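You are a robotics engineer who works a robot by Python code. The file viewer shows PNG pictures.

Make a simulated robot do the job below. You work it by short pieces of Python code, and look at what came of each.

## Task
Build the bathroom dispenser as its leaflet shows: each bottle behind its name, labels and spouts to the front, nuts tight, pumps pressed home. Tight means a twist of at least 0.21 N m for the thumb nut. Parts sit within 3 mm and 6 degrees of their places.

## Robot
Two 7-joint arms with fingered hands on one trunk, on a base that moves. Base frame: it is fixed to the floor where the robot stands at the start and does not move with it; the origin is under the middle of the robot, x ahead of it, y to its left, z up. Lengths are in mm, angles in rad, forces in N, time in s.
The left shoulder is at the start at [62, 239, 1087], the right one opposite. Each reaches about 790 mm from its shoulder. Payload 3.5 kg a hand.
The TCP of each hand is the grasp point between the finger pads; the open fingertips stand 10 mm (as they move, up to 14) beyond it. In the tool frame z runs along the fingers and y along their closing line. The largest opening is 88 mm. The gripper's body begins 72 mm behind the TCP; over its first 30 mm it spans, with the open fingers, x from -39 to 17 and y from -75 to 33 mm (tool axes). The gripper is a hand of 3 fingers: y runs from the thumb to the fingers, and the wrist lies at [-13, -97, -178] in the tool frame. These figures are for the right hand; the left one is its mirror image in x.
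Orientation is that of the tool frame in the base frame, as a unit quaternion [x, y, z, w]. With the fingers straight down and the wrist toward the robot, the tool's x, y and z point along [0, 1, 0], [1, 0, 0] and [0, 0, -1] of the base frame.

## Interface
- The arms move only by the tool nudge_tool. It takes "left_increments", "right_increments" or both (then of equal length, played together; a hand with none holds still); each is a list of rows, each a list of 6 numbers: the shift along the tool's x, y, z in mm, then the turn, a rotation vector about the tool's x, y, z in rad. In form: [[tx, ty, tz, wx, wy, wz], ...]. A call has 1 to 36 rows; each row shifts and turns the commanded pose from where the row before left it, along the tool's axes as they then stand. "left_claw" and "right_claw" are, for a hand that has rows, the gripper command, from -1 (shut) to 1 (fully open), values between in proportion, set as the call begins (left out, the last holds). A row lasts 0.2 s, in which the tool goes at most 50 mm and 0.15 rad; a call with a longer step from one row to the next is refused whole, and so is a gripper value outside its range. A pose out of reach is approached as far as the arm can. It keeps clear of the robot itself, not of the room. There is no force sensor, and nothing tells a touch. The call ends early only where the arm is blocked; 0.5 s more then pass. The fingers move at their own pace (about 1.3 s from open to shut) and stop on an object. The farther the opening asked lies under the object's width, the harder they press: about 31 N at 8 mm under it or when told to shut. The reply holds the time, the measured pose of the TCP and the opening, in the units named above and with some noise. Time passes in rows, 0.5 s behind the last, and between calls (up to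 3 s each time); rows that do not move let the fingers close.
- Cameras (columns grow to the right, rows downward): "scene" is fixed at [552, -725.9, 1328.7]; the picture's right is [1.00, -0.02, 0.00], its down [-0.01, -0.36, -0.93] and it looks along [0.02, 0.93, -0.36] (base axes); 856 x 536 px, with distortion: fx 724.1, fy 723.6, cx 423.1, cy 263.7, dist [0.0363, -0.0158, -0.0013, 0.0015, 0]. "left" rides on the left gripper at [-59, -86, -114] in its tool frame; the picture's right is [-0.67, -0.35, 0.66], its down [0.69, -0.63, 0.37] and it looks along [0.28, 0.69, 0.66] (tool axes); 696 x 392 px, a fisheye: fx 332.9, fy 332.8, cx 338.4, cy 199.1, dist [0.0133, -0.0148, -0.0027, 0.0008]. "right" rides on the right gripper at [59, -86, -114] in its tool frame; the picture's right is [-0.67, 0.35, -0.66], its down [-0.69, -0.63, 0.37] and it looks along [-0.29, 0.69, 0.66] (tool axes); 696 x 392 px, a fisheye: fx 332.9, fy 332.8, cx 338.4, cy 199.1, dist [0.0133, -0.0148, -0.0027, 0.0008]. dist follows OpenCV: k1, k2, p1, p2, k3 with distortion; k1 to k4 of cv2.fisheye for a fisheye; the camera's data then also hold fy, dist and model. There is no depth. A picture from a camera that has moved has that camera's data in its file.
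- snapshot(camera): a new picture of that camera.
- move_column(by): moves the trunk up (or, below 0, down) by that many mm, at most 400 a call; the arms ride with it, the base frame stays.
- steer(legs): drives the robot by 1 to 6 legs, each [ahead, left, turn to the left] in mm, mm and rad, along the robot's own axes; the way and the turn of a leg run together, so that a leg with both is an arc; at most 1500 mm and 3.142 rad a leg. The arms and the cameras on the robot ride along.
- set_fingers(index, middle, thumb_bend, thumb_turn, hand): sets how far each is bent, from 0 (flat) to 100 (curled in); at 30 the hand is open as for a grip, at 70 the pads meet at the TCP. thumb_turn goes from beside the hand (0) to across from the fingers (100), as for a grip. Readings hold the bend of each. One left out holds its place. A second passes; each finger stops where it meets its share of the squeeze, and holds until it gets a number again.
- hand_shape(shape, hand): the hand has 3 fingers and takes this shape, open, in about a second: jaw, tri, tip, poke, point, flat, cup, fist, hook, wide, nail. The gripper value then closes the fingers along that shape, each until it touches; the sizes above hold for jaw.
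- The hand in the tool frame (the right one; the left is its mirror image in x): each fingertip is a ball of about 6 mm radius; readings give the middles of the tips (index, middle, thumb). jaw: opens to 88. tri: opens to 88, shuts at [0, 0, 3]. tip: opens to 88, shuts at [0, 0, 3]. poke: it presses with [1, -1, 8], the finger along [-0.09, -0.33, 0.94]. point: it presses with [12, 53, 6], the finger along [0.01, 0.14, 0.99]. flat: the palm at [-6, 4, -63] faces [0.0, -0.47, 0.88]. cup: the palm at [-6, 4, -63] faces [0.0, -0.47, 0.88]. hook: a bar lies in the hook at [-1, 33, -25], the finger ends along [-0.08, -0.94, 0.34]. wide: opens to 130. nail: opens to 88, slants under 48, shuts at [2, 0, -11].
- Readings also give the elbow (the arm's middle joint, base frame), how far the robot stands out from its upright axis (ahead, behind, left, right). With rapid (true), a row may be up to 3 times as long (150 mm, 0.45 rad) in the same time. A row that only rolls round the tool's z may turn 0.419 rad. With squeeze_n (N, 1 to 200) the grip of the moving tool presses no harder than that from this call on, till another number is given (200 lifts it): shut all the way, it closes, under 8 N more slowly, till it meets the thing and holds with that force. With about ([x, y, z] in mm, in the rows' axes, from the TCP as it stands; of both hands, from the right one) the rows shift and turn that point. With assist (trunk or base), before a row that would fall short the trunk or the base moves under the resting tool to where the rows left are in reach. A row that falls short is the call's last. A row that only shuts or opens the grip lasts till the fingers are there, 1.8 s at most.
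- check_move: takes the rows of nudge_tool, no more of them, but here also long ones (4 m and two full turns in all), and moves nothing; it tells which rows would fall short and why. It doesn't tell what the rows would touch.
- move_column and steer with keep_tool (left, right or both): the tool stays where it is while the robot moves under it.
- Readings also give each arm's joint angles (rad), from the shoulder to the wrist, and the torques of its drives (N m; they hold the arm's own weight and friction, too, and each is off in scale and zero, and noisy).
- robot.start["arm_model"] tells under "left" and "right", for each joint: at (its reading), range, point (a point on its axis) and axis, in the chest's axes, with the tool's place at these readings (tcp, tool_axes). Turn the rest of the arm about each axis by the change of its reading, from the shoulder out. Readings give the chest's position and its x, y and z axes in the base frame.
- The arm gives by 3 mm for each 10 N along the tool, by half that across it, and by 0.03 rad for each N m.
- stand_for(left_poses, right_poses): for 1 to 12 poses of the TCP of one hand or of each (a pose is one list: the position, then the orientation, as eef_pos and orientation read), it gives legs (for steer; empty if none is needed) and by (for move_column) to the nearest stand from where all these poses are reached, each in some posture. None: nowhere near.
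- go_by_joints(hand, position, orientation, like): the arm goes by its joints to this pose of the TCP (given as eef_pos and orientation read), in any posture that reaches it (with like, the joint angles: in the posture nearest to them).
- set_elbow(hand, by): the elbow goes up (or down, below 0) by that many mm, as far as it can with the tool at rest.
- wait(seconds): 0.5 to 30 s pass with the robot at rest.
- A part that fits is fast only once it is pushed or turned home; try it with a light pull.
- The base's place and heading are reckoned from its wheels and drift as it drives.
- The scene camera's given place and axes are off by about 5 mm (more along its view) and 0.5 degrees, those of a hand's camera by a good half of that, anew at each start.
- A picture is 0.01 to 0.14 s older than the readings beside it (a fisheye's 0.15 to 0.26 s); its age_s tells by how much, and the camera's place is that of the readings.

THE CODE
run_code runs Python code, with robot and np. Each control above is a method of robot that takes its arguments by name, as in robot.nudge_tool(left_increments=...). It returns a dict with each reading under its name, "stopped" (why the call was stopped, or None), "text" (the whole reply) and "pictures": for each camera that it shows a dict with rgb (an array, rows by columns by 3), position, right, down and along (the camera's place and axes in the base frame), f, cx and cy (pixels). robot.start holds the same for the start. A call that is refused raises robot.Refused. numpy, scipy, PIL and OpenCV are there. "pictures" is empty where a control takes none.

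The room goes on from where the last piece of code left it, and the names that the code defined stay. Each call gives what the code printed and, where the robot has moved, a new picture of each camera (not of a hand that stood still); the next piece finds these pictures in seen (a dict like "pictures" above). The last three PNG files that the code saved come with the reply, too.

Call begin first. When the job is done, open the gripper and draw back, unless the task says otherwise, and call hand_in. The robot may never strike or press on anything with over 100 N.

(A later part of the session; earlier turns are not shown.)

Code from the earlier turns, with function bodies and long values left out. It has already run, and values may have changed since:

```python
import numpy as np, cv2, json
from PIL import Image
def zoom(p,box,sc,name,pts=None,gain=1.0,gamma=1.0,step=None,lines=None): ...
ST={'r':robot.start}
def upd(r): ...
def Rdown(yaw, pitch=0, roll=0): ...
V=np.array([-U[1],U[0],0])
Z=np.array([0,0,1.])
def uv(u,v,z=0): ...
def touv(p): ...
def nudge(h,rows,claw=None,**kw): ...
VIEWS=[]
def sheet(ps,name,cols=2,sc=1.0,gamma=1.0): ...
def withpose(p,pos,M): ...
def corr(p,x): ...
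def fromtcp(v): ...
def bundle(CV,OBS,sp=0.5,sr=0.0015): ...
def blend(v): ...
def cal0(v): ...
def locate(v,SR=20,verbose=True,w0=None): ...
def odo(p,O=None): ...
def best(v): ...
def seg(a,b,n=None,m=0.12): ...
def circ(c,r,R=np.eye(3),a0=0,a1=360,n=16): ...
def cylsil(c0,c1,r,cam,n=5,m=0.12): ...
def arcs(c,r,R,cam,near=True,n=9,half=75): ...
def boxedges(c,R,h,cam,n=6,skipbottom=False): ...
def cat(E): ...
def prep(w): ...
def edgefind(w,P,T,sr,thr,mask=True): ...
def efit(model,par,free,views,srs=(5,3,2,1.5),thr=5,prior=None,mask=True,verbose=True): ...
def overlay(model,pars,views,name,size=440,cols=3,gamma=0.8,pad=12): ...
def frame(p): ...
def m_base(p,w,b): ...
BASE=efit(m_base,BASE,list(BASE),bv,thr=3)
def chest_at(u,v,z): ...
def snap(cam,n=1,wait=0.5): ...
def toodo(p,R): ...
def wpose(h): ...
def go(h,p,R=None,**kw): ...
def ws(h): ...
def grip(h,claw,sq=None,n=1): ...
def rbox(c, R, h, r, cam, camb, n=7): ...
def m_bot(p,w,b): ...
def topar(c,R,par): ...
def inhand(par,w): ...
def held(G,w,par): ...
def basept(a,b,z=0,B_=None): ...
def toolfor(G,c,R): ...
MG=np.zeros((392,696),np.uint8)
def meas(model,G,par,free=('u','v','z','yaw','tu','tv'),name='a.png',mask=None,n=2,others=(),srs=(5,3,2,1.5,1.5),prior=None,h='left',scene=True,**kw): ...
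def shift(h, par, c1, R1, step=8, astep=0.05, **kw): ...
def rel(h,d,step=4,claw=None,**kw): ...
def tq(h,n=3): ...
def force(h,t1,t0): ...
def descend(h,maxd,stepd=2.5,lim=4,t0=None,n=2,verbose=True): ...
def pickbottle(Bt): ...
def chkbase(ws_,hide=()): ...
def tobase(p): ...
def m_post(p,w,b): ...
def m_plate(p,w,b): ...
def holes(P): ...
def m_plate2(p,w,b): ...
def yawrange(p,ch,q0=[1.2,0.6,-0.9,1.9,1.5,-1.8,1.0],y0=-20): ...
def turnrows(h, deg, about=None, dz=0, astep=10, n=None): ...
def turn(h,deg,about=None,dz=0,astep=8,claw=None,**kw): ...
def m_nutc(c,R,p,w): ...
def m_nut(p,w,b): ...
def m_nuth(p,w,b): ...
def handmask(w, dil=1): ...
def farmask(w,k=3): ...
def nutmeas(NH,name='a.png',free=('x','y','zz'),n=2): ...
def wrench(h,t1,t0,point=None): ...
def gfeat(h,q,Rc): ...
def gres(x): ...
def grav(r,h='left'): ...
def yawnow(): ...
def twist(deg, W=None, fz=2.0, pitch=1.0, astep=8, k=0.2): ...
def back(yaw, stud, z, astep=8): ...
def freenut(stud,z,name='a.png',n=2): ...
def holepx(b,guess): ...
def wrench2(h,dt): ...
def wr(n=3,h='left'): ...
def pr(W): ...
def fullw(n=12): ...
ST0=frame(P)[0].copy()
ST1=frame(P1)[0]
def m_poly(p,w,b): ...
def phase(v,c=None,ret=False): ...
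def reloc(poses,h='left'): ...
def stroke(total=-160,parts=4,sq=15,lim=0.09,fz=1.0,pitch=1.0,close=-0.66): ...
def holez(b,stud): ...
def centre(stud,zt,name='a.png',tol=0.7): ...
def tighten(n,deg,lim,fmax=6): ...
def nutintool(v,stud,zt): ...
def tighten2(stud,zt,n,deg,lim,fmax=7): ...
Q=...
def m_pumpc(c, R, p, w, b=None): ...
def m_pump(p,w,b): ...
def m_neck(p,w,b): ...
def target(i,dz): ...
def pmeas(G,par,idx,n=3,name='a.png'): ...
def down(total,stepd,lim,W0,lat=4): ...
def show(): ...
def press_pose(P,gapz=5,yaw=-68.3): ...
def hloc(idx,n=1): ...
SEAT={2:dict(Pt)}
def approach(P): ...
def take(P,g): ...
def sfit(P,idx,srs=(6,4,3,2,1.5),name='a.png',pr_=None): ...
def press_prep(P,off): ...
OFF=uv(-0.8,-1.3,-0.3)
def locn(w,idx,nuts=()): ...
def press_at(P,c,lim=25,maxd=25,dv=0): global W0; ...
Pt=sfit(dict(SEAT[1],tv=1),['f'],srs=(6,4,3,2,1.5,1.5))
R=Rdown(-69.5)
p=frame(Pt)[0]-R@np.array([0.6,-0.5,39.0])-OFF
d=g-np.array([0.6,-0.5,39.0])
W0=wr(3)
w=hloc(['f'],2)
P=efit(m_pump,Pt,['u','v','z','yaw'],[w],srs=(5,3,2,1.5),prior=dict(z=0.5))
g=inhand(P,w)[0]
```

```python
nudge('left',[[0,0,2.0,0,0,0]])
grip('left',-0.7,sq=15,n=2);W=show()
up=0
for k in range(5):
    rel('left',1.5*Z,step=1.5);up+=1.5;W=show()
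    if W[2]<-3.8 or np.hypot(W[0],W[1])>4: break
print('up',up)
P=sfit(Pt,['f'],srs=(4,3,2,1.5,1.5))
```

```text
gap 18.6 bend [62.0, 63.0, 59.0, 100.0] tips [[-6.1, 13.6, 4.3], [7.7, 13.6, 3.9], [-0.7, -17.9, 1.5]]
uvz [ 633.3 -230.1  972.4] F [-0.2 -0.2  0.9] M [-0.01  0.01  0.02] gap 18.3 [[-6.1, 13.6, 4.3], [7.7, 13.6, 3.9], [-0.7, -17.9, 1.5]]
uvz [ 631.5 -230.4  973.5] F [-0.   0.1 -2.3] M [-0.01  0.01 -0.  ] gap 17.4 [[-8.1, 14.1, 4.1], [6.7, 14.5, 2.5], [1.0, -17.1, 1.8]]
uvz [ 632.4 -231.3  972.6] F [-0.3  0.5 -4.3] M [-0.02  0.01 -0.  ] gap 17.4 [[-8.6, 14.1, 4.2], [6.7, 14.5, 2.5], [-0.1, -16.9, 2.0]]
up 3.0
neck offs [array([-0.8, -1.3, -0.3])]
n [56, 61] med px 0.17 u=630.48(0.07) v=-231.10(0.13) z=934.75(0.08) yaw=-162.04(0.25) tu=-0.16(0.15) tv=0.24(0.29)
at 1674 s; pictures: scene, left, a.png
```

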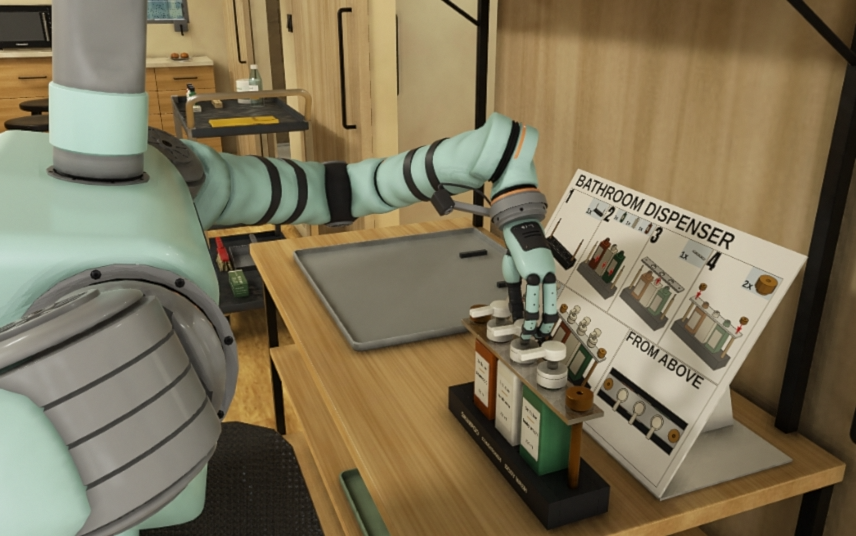

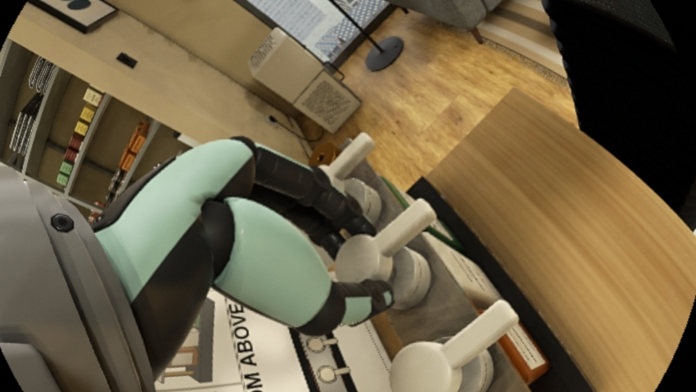

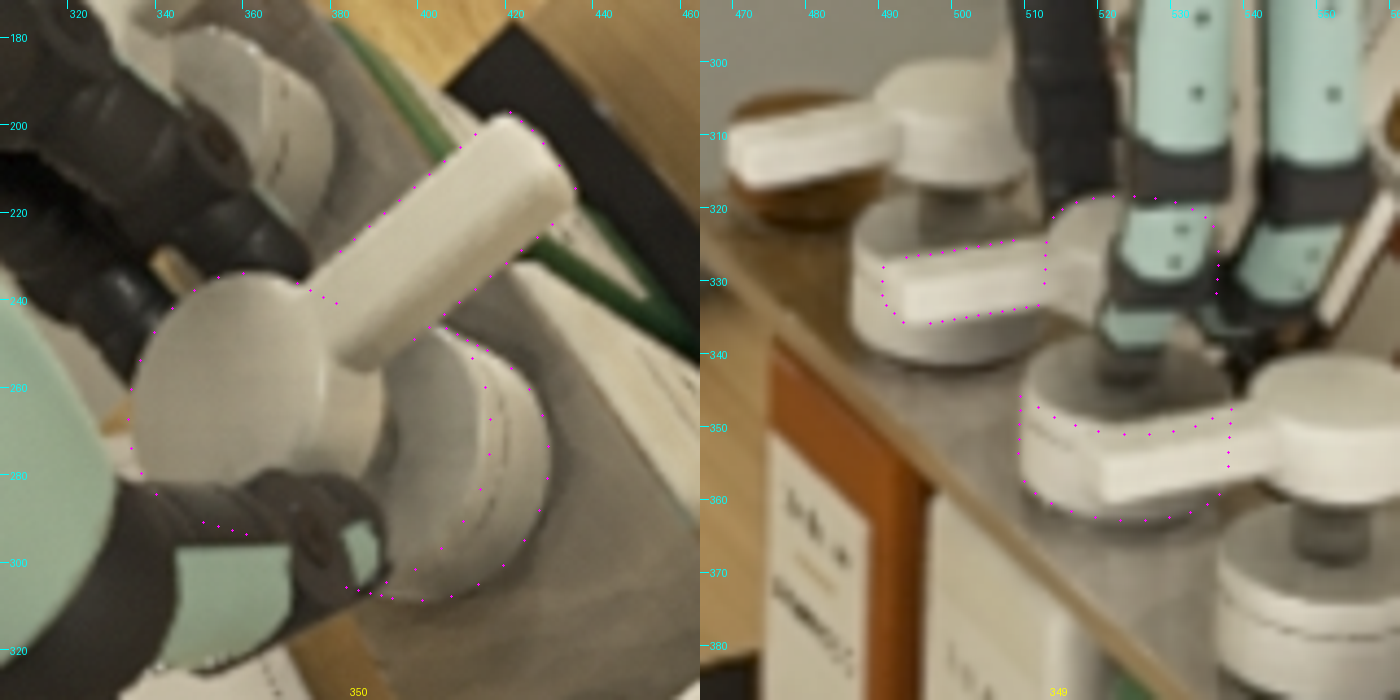

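```python
rel('left',-4*Z,step=1.5);W=show()
rows=turnrows('left',3.0,about=[0.4,-1.0,0],n=2);print(np.round(rows,3))
nudge('left',rows);W=show()
P=sfit(dict(P,z=934,yaw=-160),['f'],srs=(4,3,2,1.5,1.5))
```

```text
uvz [ 631.6 -231.6  972.7] F [ 0.6 -0.6  2.5] M [-0.01  0.02 -0.02] gap 18.0 [[-8.5, 14.3, 3.7], [8.4, 13.7, 2.7], [-1.2, -17.0, 2.5]]
[[ 0.026  0.01  -0.    -0.     0.    -0.026]
 [ 0.026  0.01  -0.    -0.     0.    -0.026]]
uvz [ 631.7 -232.1  972.8] F [-0.   0.1  1.8] M [-0.04  0.03 -0.05] gap 17.8 [[-7.8, 13.7, 3.1], [6.8, 14.3, 3.7], [-0.2, -17.9, 2.2]]
neck offs [array([-0.8, -1.3, -0.3])]
n [51, 58] med px 0.15 u=630.92(0.07) v=-231.41(0.10) z=934.62(0.10) yaw=-159.75(0.30) tu=-0.34(0.23) tv=0.05(0.26)
at 1679 s; pictures: scene, a.png
```

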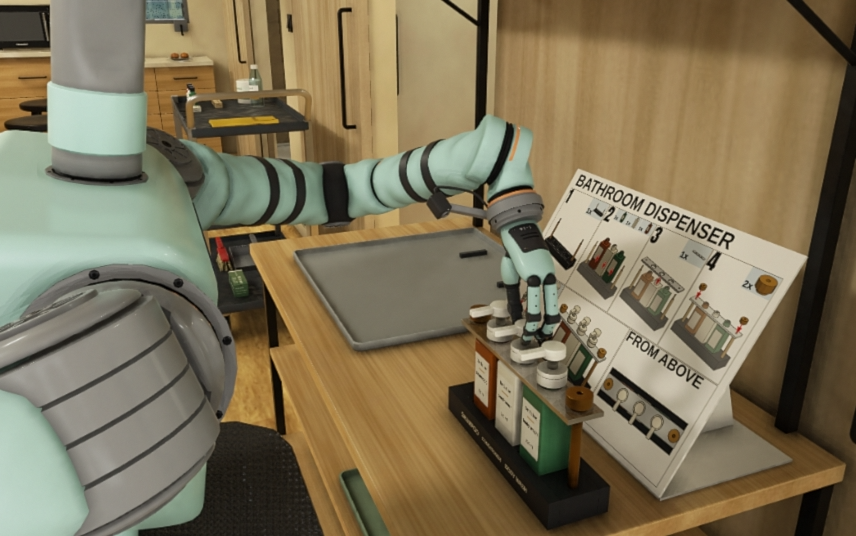

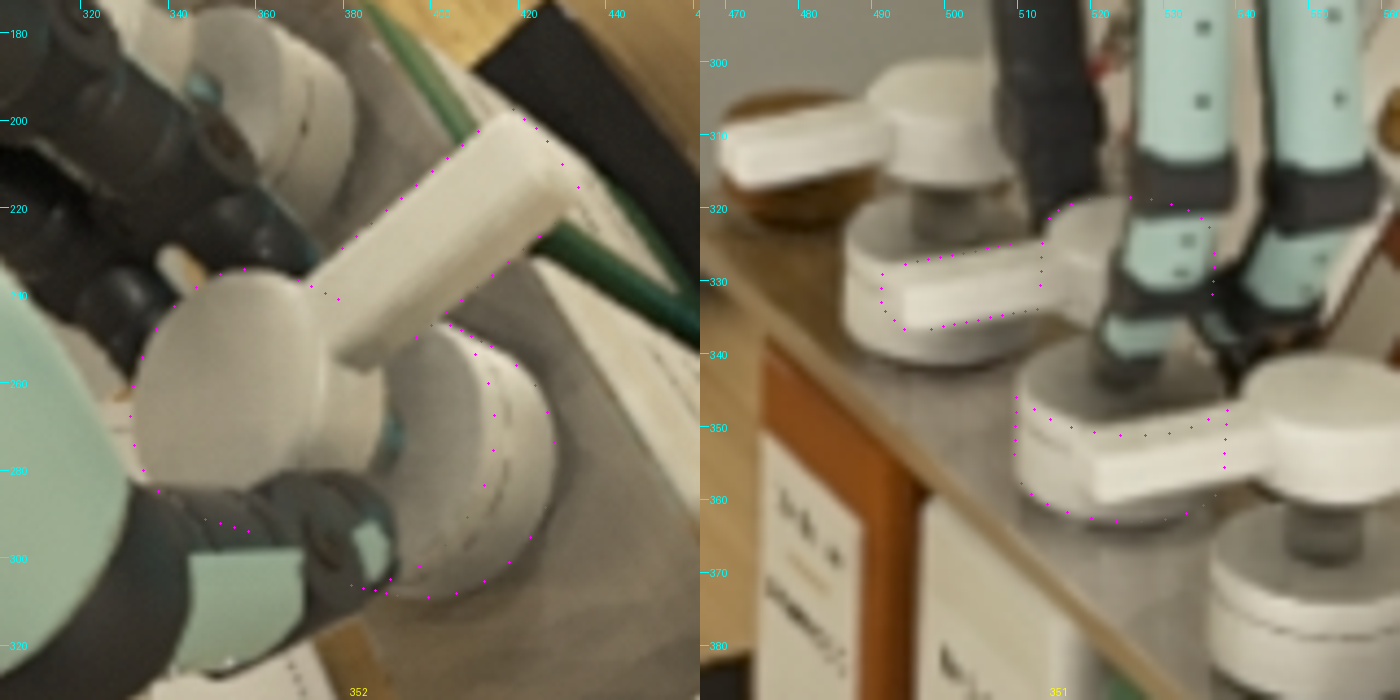

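```python
grip('left',-0.18,n=1);show()
rel('left',28*Z,step=4);show()
grip('left',-0.92,sq=200,n=2);upd(robot.wait(seconds=1.0));print(ST['r']['left_fingertips'])
W=press_at(dict(P,u=631.1,v=-231.0,z=934.2,tu=0,tv=0),(-0.2,1.0),lim=15.5,dv=0);print(ST['r']['left_fingertips'])
rel('left',26*Z,step=4);show()
SEAT[1]=sfit(dict(P,z=934.1),['f'],srs=(4,3,2,1.5,1.5))
```

```text
gap 36.0 bend [53.0, 54.0, 52.0, 100.0] tips [[-7.1, 23.3, 3.4], [7.7, 23.6, 3.3], [0.1, -24.8, 1.8]]
uvz [ 632.1 -230.5  971. ] F [0.1 0.3 0.2] M [-0.01  0.02 -0.02] gap 36.2 [[-7.1, 23.3, 3.4], [6.7, 23.7, 3.1], [0.1, -24.8, 1.8]]
uvz [ 633.  -230.5  998.8] F [-0.   0.5  0.5] M [-0.01  0.02 -0.01] gap 36.2 [[-7.1, 23.3, 3.4], [6.7, 23.7, 3.1], [0.1, -24.8, 1.8]]
gap 4.8 bend [68.0, 69.0, 68.0, 100.0] tips [[-6.8, 8.2, 2.5], [6.9, 8.2, 2.2], [-0.9, -10.0, 1.8]]
[[-8.1, 7.6, 2.5], [6.9, 8.2, 2.2], [-0.9, -10.0, 1.8]]
err [ 2.06 -0.31 -2.35]
yaw -68.2 [ 630.  -228.4  993.2] F [-0.  -0.   0.1] M [ 0.004 -0.002 -0.005] t7 0.004 gap 4.5
uvz [ 632.3 -228.6  988.2] F [-0.8  0.6  1.2] M [-0.03 -0.    0.02] gap 4.2 [[-7.3, 8.4, 3.0], [6.9, 8.2, 2.2], [-0.4, -8.6, 3.3]]
cmd 2.5 uvz [ 631.6 -229.1  988. ] F [-0.8  1.1  8.9] M [0.   0.01 0.03] gap 2.0
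cmd 5.0 uvz [ 630.9 -227.6  986.8] F [ 0.4  3.2 11.7] M [-0.   -0.   -0.02] gap 3.0
cmd 7.5 uvz [ 631.1 -227.6  986.6] F [-0.2  4.2 17. ] M [-0.    0.01  0.  ] gap 4.3
[[-7.4, 5.1, 1.6], [7.2, 5.8, 2.4], [0.2, -5.6, 2.3]]
uvz [ 632.8 -229.6 1004.8] F [-0.2  0.3  0.4] M [-0.   -0.01  0.01] gap 3.2 [[-6.8, 7.5, 3.2], [7.9, 8.4, 3.1], [-0.4, -9.1, 3.7]]
neck offs [array([-0.8, -1.3, -0.3])]
n [59, 60] med px 0.18 u=631.36(0.08) v=-231.29(0.11) z=934.11(0.08) yaw=-160.88(0.28) tu=-0.24(0.18) tv=-0.14(0.27)
at 1702 s; pictures: scene, left, a.png
```

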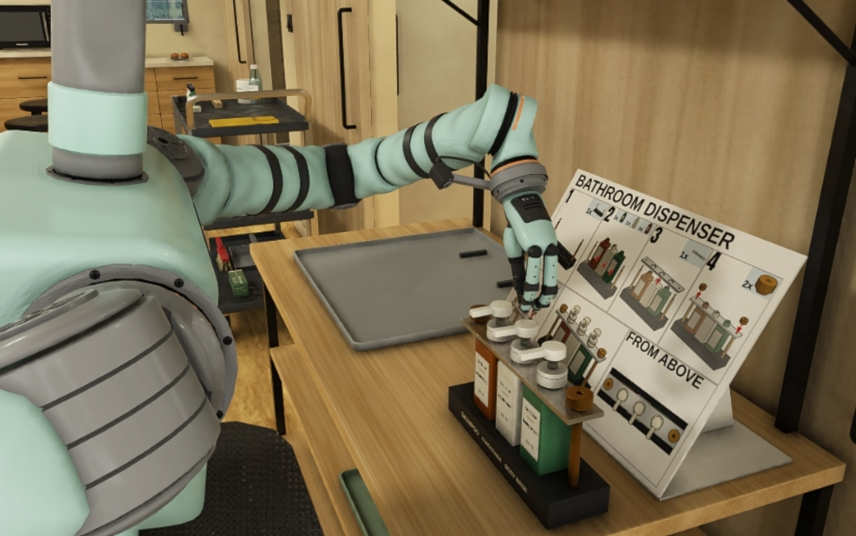

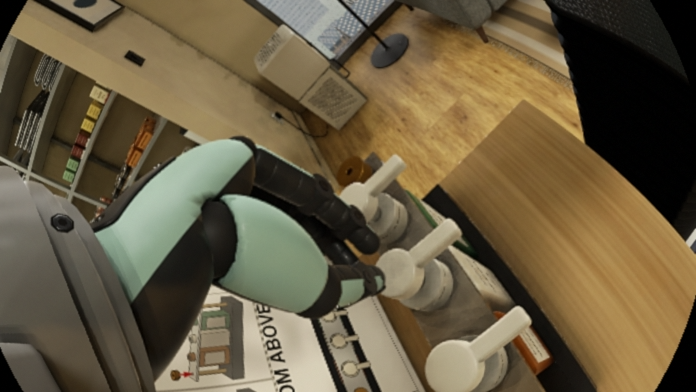

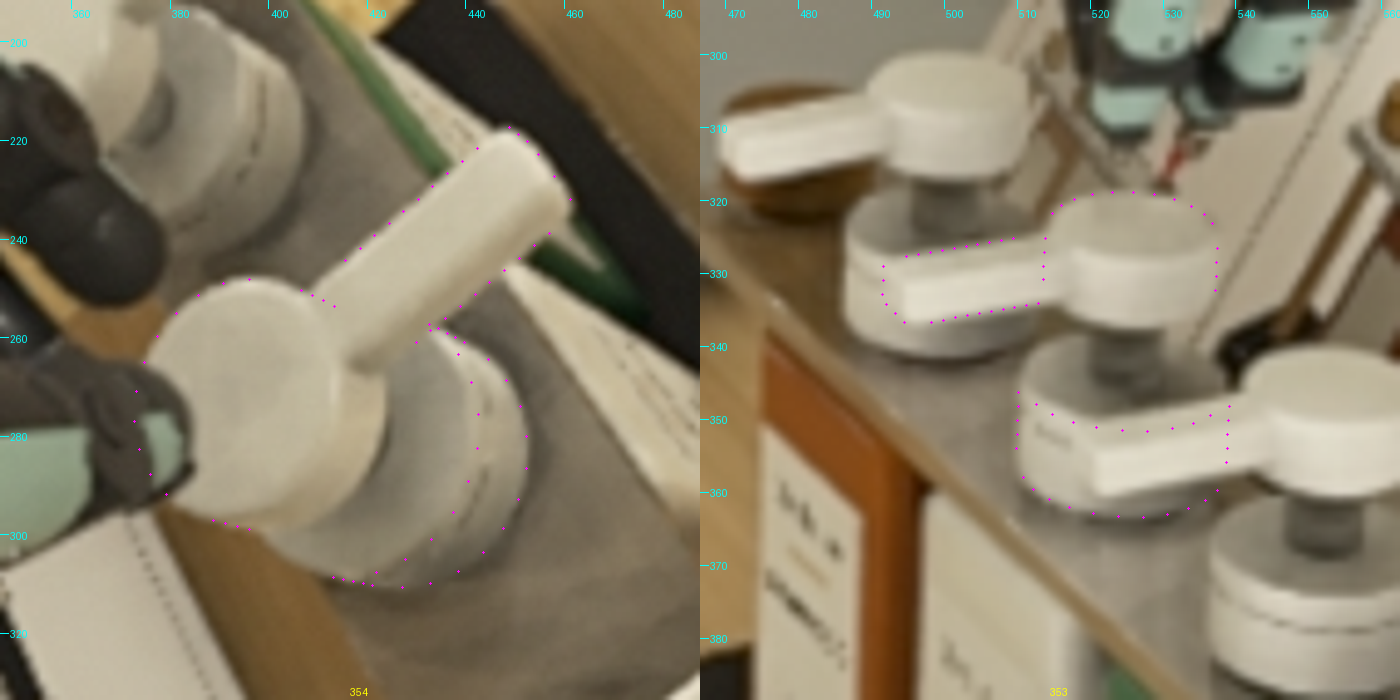

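```python
print(go('left',uv(622,-225,1045),Rdown(-68),step=15));grip('left',1,sq=200)
print(go('left',uv(620,-215,1045),Rdown(-25),astep=0.12))
FV=[]
for p,y in [(uv(625,-160,1045),20),(uv(600,-200,1045),20),(uv(540,-150,1000),20),(uv(530,-170,930),20)]:
    ok=go('left',p,Rdown(y),astep=0.12,step=25);ws('left')
    if ok:
        w=best(snap('left',2));w['mask']=MG;print(w['n']);FV.append(w)
s=best(snap('scene',3))
vws=[w for w in FV if w['n']>=30]+[s]
for i in range(3):
    SEAT[i]=efit(m_pump,SEAT[i],['u','v','z','yaw','tu','tv'],vws,srs=(4,3,2,1.5,1.5),prior=dict(u=2,v=2,z=2,yaw=3,tu=2,tv=2))
B2=chkbase(vws,(1,0,-1));print(B2)
sheet([Image.fromarray(w['rgb']) for w in FV],'a.png',cols=2)
overlay(m_pump,[SEAT[0],SEAT[1],SEAT[2]],vws[:2]+[s],'b.png',cols=3,size=520,pad=25)
```

```text
True
gap 81.6 bend [31.0, 30.0, 35.0, 97.0] tips [[-7.2, 48.2, 2.9], [7.4, 49.5, 3.7], [0.0, -50.1, 1.1]]
True
left uvz [ 625.45 -160.09 1042.85] ypr [20.06  0.15  0.38] gap 81.2 q [ 1.65  1.17 -1.1   2.29  1.8  -1.9   2.09] elbow [ 474.  137. 1201.]
117
left uvz [ 600.79 -200.8  1044.35] ypr [19.58  0.2  -0.28] gap 81.2 q [ 1.76  1.06 -1.17  2.33  1.86 -1.96  2.28] elbow [ 495.  105. 1217.]
101
skip [ 539.328 -147.269  999.046] [20.053 -0.     0.   ] left hand would fall short: row 2, 3 (row 2: joint 4 at its end (1 is at the shoulder); short by 5.0 mm and 0.0 rad; another posture of the arm reaches the last pose; with assist the robot looks for a place from which the rows are in reach)
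left uvz [ 600.42 -199.49 1044.85] ypr [19.58  0.1  -0.35] gap 81.2 q [ 1.76  1.06 -1.17  2.33  1.86 -1.96  2.27] elbow [ 496.  106. 1215.]
skip [ 529.347 -167.278  929.046] [20.053 -0.     0.   ] left hand would fall short: row 3, 4 (row 3: joint 4 at its end (1 is at the shoulder); short by 27.0 mm and 0.0 rad; the last pose is in reach with the trunk moved by 50.0 mm; with assist the robot looks for a place from which the rows are in reach)
left uvz [ 600.42 -199.49 1044.85] ypr [19.58  0.1  -0.35] gap 81.2 q [ 1.76  1.06 -1.17  2.33  1.86 -1.96  2.27] elbow [ 496.  106. 1215.]
n [66, 35, 69] med px 0.23 u=628.55(0.10) v=-173.55(0.09) z=934.36(0.12) yaw=-157.10(0.22) tu=0.13(0.20) tv=-0.37(0.18)
n [65, 66, 63] med px 0.22 u=630.87(0.09) v=-231.44(0.07) z=934.28(0.11) yaw=-160.20(0.15) tu=0.09(0.21) tv=-0.18(0.15)
n [68, 59, 72] med px 0.18 u=632.55(0.08) v=-288.96(0.07) z=934.34(0.08) yaw=-159.89(0.16) tu=-0.05(0.15) tv=0.13(0.16)
n [69, 61, 119] med px 0.25 u=630.32(0.05) v=-230.96(0.06) yaw=21.68(0.03)
{'u': 630.3234613847417, 'v': -230.95965821176006, 'z': 802.08071122869, 'yaw': 21.680338806528734, 'W': 74.61356555033107, 'L': 249.36340035851526, 'H': 33.360973060163495, 'px': 0.19457233951428576, 'qx': 0.21031097879404487, 'pitch': 58.04169844781264, 'pw': 47.18361898571138, 'pl': 47.2385578790508, 'post': 110.09836004026367, 'zs': 130.19192150343713, 'zt': 142.31351128869574, 'r1': 5.291195267099132, 'r2': 2.803498128716645}
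at 1718 s; pictures: scene, left, a.png, b.png
```

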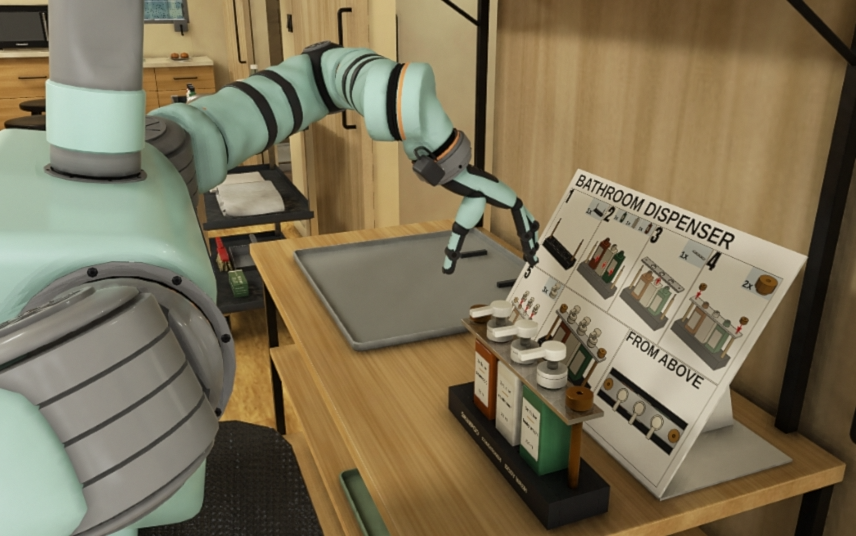

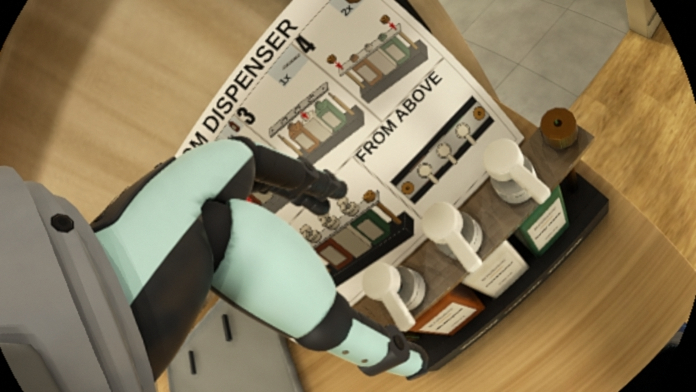

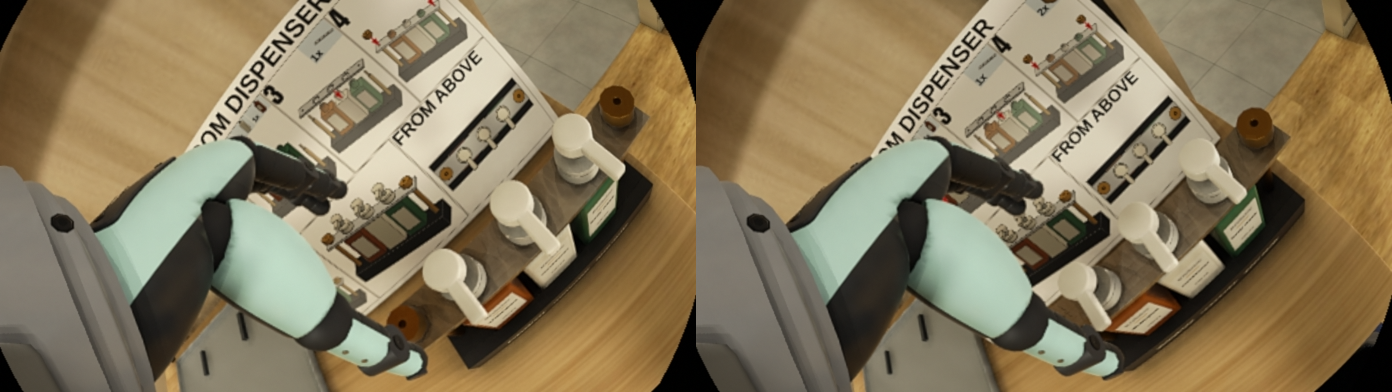

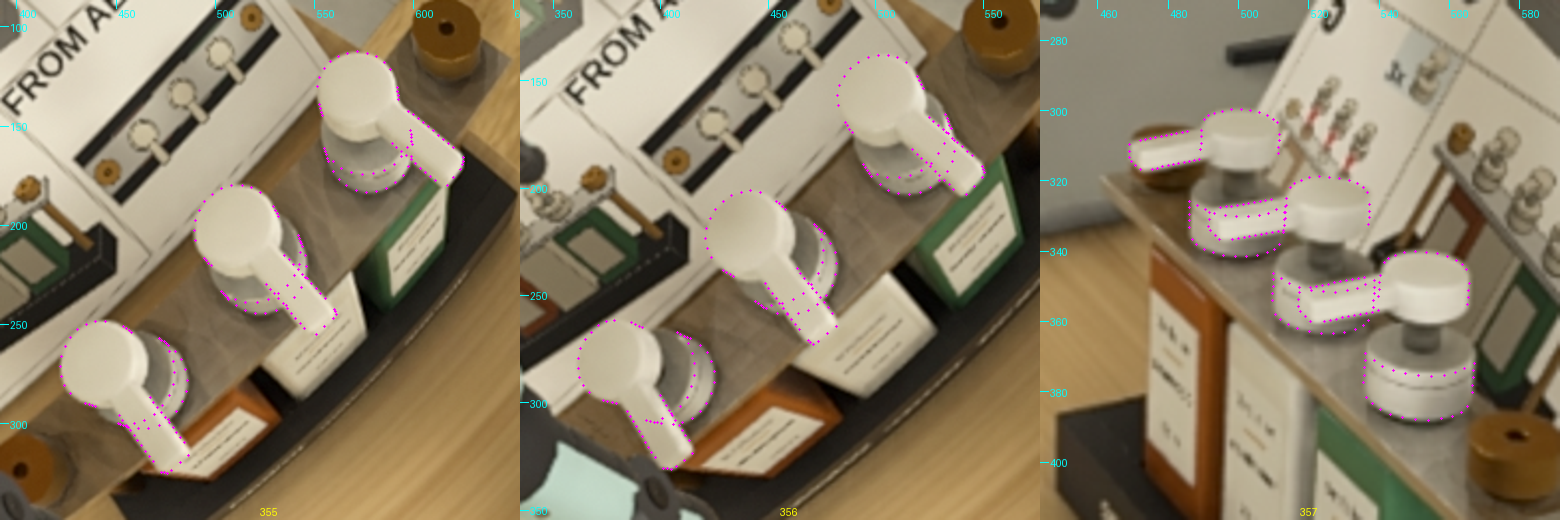

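```python
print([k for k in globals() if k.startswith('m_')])
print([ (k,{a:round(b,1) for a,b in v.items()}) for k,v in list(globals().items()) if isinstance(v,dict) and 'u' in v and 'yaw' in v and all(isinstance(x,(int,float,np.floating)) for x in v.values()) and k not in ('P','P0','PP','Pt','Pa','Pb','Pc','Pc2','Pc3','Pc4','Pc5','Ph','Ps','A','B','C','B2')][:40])
for i in range(3): print(i,np.round(tobase(frame(SEAT[i])[0]),2),round(SEAT[i]['yaw']+180-B2['yaw'],2))
zoom(s,(430,285,630,535),4.5,'a.png',gamma=0.8)
```

```text
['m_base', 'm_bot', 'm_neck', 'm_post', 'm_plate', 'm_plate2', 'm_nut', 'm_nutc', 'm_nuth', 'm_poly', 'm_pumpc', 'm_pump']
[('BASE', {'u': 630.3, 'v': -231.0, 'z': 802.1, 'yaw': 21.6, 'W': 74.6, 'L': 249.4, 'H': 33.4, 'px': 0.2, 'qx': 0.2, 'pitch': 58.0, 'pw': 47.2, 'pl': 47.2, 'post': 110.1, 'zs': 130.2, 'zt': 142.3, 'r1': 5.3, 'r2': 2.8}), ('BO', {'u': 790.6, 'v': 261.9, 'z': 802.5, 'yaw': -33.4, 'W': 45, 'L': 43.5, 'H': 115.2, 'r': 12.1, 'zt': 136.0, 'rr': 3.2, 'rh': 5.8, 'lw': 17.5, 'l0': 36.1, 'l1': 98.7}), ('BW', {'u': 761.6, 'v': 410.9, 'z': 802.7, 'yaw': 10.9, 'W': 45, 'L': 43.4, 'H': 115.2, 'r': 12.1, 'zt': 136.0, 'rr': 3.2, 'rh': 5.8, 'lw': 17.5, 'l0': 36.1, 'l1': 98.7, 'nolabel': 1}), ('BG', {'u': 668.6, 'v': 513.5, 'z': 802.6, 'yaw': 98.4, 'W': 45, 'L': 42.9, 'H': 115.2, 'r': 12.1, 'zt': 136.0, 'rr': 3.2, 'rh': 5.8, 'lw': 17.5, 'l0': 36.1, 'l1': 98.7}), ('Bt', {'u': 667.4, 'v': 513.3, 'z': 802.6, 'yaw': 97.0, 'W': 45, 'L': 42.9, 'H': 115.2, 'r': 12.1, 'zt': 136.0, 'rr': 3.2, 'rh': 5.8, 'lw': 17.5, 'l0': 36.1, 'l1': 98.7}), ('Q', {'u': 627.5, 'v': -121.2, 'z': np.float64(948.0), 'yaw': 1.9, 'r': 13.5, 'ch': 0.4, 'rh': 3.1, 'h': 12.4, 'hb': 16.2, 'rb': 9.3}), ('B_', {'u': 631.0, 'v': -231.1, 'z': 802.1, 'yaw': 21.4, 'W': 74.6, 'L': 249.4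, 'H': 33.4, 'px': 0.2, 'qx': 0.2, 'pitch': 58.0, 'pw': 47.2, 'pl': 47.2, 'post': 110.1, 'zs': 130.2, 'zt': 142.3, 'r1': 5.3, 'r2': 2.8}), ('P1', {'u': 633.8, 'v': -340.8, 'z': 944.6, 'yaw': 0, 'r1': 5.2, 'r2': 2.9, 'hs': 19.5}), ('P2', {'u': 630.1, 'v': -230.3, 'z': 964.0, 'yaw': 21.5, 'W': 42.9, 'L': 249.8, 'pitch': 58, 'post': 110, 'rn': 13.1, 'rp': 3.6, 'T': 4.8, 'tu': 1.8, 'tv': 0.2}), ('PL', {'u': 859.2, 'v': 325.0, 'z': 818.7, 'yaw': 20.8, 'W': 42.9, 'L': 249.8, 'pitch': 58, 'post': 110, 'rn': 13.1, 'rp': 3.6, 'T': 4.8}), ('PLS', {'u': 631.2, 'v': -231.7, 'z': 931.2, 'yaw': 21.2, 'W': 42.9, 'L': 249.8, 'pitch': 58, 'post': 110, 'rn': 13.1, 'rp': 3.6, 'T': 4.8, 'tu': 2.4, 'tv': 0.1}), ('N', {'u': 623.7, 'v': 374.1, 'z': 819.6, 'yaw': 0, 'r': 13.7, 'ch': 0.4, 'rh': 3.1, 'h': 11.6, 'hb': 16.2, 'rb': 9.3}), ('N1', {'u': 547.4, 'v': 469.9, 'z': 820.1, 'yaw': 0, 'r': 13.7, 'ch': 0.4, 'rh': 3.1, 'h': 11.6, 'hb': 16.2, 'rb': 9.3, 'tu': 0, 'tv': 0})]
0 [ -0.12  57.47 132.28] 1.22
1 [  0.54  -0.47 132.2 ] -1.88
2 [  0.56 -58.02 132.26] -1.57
at 1718 s; pictures: a.png
```

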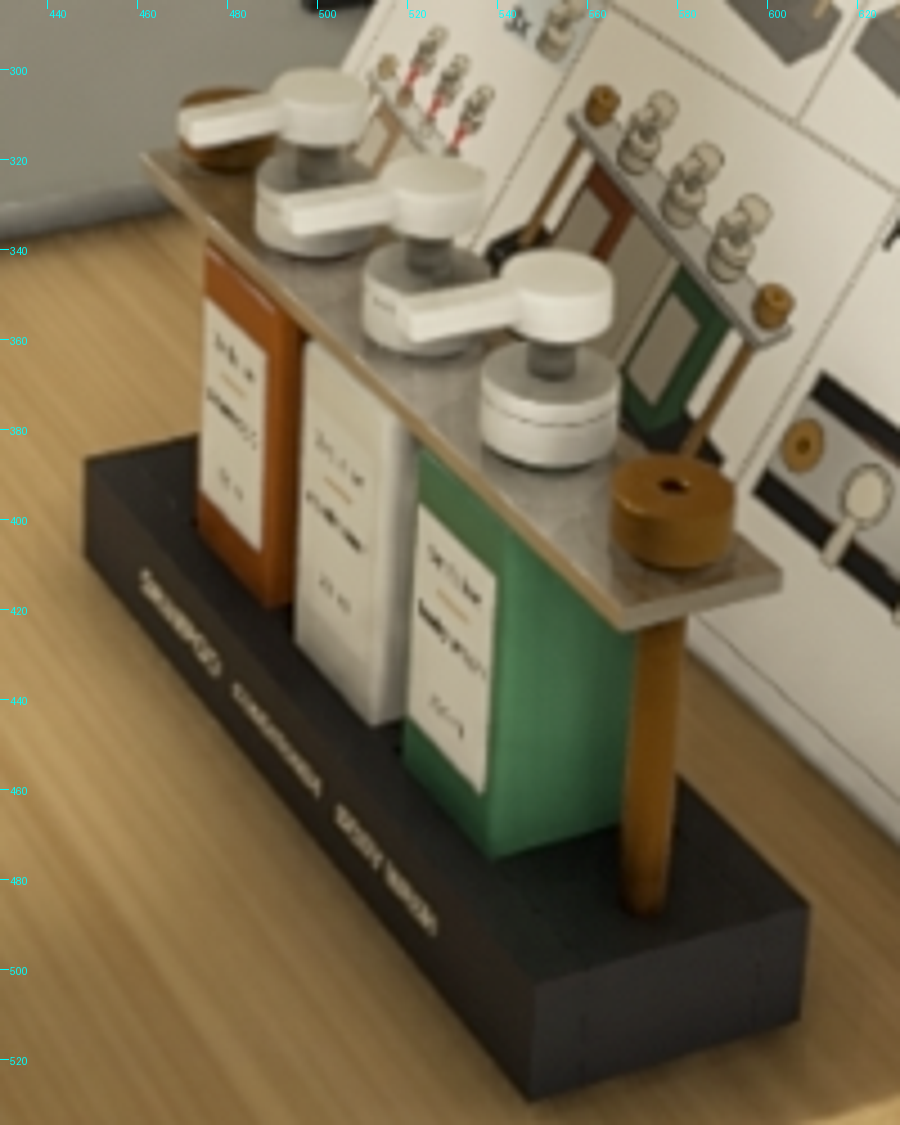

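```python
def m_lab(p,w,b):
    c,R=frame(p);E=[];x=p['x'];
    q=lambda y,z:c+R@np.array([x,y,z])
    E+=[seg(q(-p['lw'],p['l0']),q(-p['lw'],p['l1']-12),10,.1),seg(q(p['lw'],p['l0']),q(p['lw'],p['l1']-12),10,.1),seg(q(-p['lw'],p['l0']),q(p['lw'],p['l0']),8,.1),seg(q(-p['lw'],p['l1']),q(p['lw'],p['l1']),8,.1)]
    return E
LB=[]
for i,b in enumerate((58,0,-58)):
    c=touv(basept(0.2,b,0));p=dict(u=c[0],v=c[1],z=809.2,yaw=B2['yaw'],x=-22.0,lw=17.5,l0=36.1,l1=98.7)
    p=efit(m_lab,p,['u','v','z','yaw'],vws,srs=(3,2,1.5,1.5),prior=dict(u=1.5,v=1.5,z=1.5,yaw=4));LB.append(p)
    print('  base frame',np.round(tobase(frame(p)[0]),2),'yaw err',round(p['yaw']-B2['yaw'],2))
overlay(m_lab,LB,vws[1:],'a.png',cols=2,size=700,pad=20)
NU=[]
for st in (ST0,ST1):
    c=touv(st) if isinstance(st,np.ndarray) and len(st)==3 else None
    print(st)
```

```text
n [34, 36, 36] med px 0.21 u=627.14(0.13) v=-173.49(0.22) z=812.86(0.39) yaw=23.03(0.39)
  base frame [-1.53 57.56 10.78] yaw err 1.35
n [14, 14, 32] med px 0.28 u=629.77(0.14) v=-229.89(0.22) z=812.87(0.41) yaw=26.37(0.46)
  base frame [-0.52  1.11 10.79] yaw err 4.69
n [35, 36, 36] med px 0.12 u=631.41(0.08) v=-288.30(0.13) z=811.98(0.24) yaw=21.67(0.26)
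  base frame [ -0.56 -57.32   9.9 ] yaw err -0.02
[630.884 100.989 944.5  ]
[ 712.132 -103.451  944.608]
at 1718 s; pictures: a.png
```

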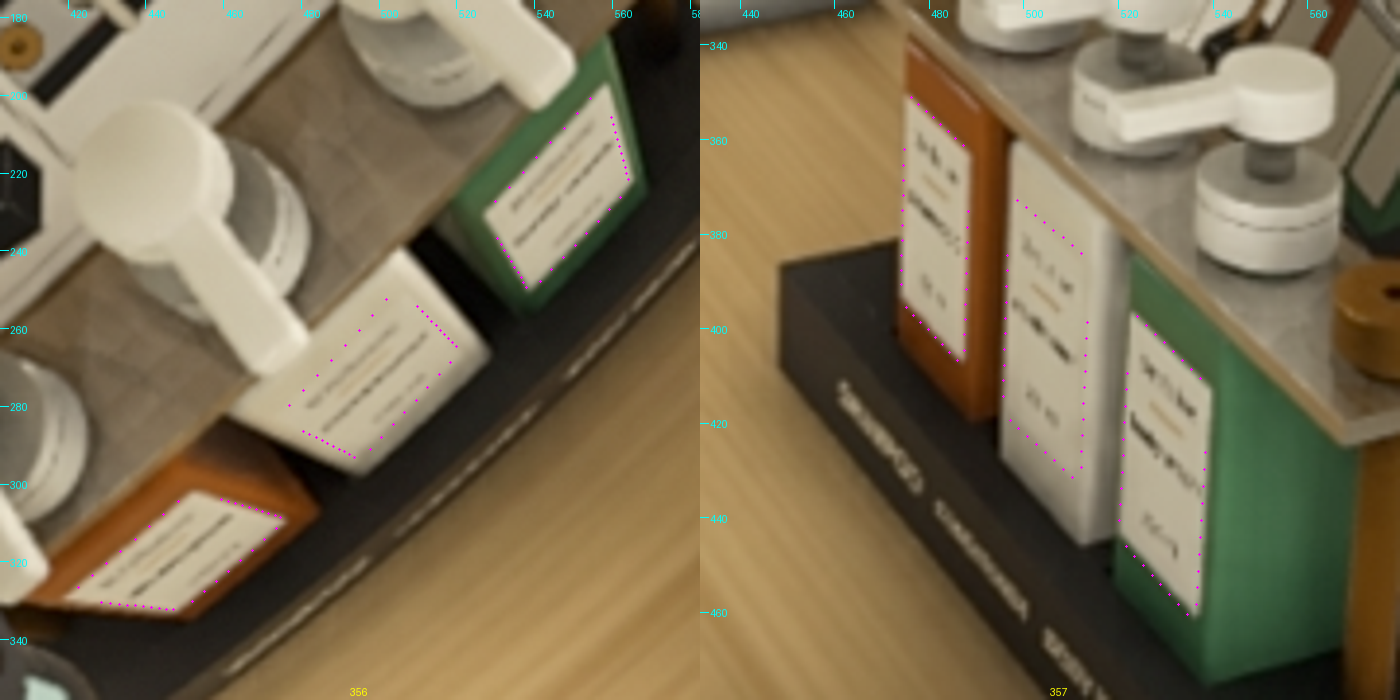

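```python
old=[v for v in VIEWS if v['cam']=='scene' and v.get('id',0)<=265]
print([v.get('id') for v in old[-4:]])
o=old[-1]
a=zoom(o,(440,295,620,500),3.6,None,gamma=0.8);b=zoom(s,(440,295,620,500),3.6,None,gamma=0.8)
d=np.clip(128+2*(s['rgb'].astype(float)-o['rgb'].astype(float)),0,255).astype(np.uint8)
sheet([a,b,zoom(d,(440,295,620,500),3.6,None)],'a.png',cols=3)
def m_foot(p,w,b):
    c,R=frame(p);q=lambda y,z:c+R@np.array([-22.5,y,z]);return [seg(q(-19,0),q(19,0),14,.03)]
for i,bb in enumerate((58,0,-58)):
    c=touv(basept(0.2,bb,0));p=dict(u=c[0],v=c[1],z=BASE['z']+BASE['H'],yaw=B2['yaw'])
    p=efit(m_foot,p,['u','yaw'],vws,srs=(3,2,1.5),prior=dict(u=2,yaw=5));print('  yaw err',round(p['yaw']-B2['yaw'],2))
for st in (ST0,ST1):
    c=touv(st);p=dict(Q,u=c[0],v=c[1],z=948.0)
    p=efit(m_nut,p,['u','v','z'],vws,srs=(3,2,1.5),prior=dict(u=2,v=2,z=2))
```

```text
[229, 261, 262, 265]
n [14, 12, 14] med px 0.67 u=628.74(0.13) yaw=15.39(0.55)
  yaw err -6.29
n [14, 14, 14] med px 0.09 u=629.09(0.06) yaw=21.73(0.31)
  yaw err 0.05
n [14, 14, 14] med px 0.11 u=631.07(0.06) yaw=21.78(0.33)
  yaw err 0.1
n [10, 0, 22] med px 0.17 u=626.91(0.18) v=-121.47(0.29) z=948.44(0.28)
n [38, 35, 26] med px 0.29 u=633.76(0.10) v=-340.76(0.10) z=948.86(0.16)
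at 1718 s; pictures: a.png
```

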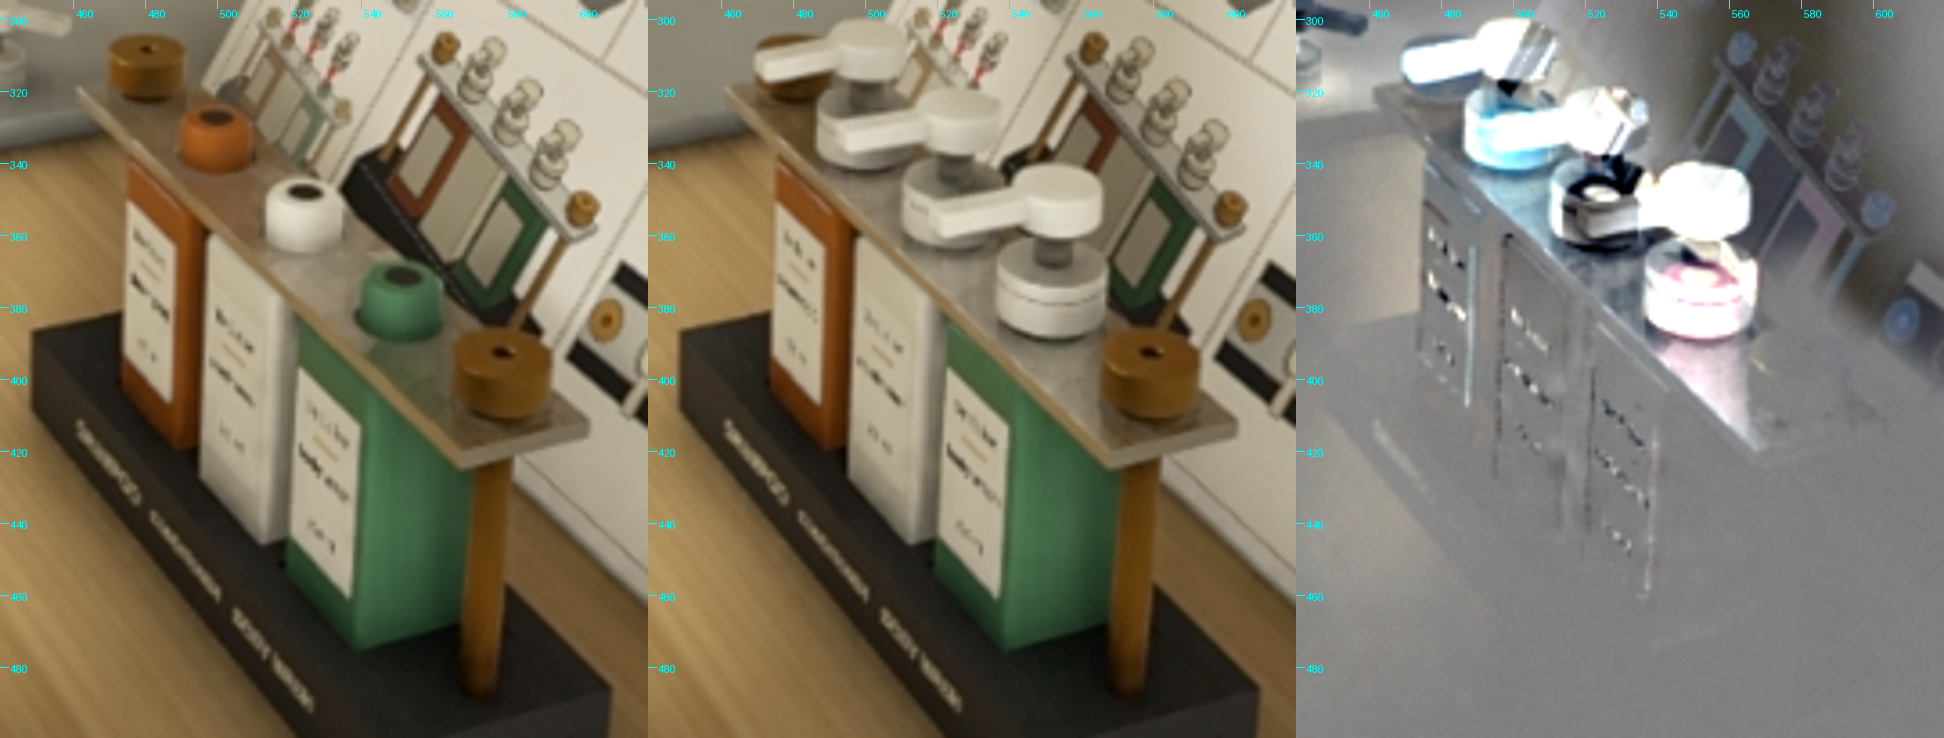

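```python
print(go('left',uv(615,-60,1060),Rdown(25),step=25))
print(go('left',uv(560,220,1060),Rdown(35),step=25));ws('left');ws('right')
upd(robot.wait(seconds=3))
s2=best(snap('scene',2))
for i in range(3): efit(m_pump,SEAT[i],['u','z'],[s2],srs=(2,1.5))
Image.fromarray(s2['rgb']).resize((1712,1072),Image.BICUBIC).save('a.png')
```

```text
True
True
left uvz [ 557.38  220.96 1061.65] ypr [34.77 -0.11  0.2 ] gap 81.2 q [ 1.29  2.31 -1.21  2.04  2.   -0.96  0.7 ] elbow [ 175.  203. 1270.]
right uvz [ 337.12 -787.24  811.75] ypr [ 9.6 -0.   0. ] gap 87.6 q [-1.11  0.71  0.65  2.31  1.29 -0.74  0.19] elbow [ -19. -705. 1081.]
n [71] med px 0.15 u=628.94(0.12) z=934.32(0.09)
n [63] med px 0.15 u=631.53(0.13) z=934.22(0.08)
n [73] med px 0.16 u=632.86(0.11) z=934.39(0.08)
at 1730 s; pictures: scene, left, a.png
```

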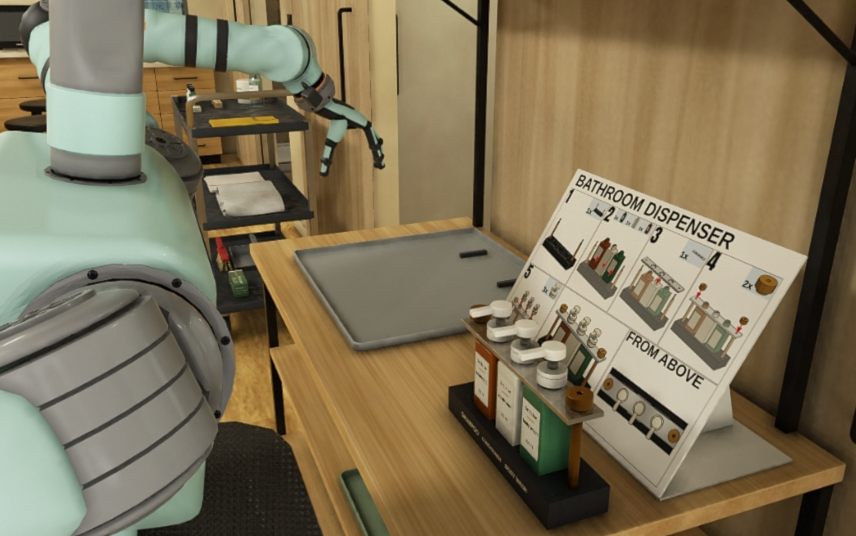

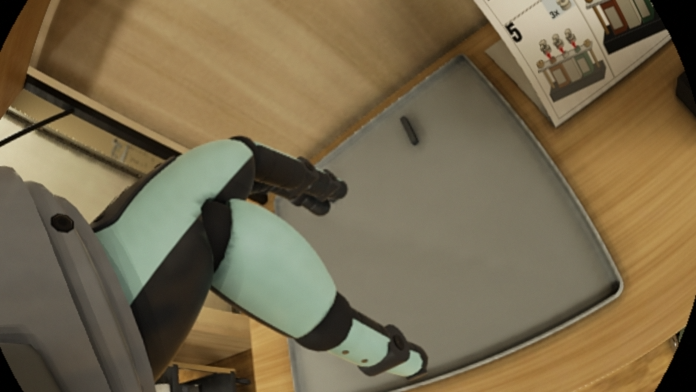

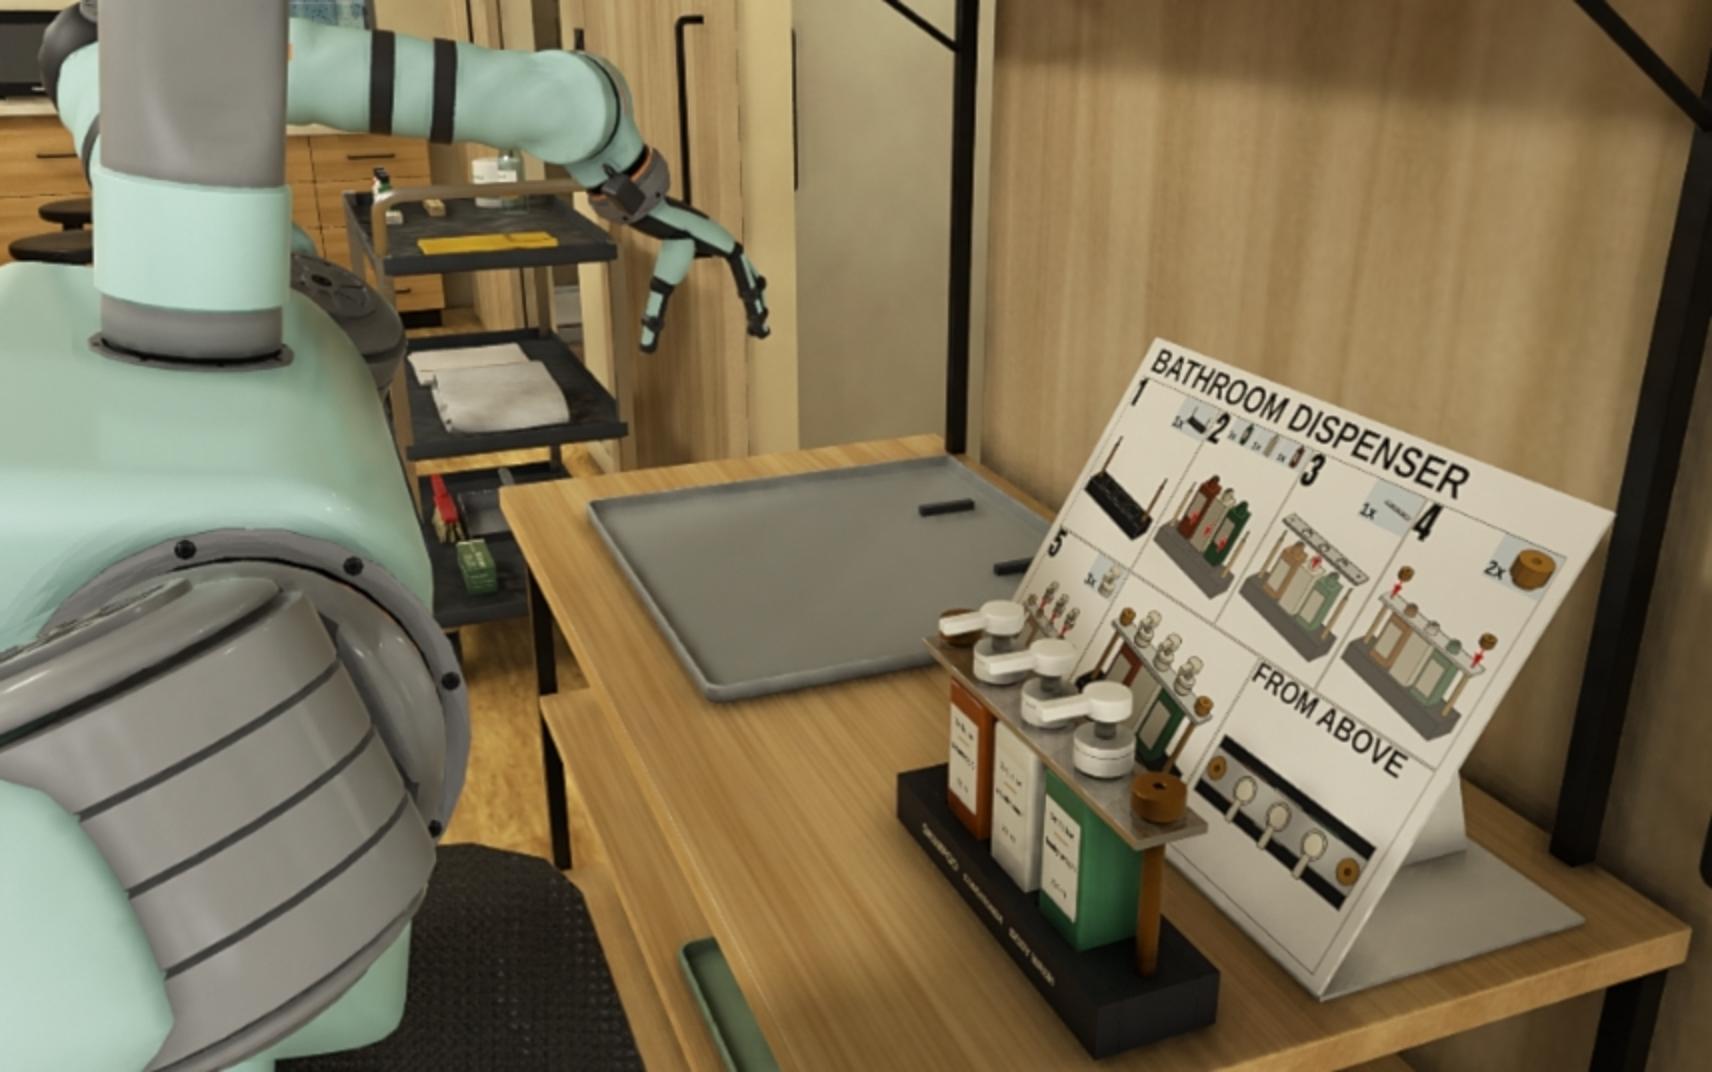

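Request:
hand_in()

```text
Handed in.
```

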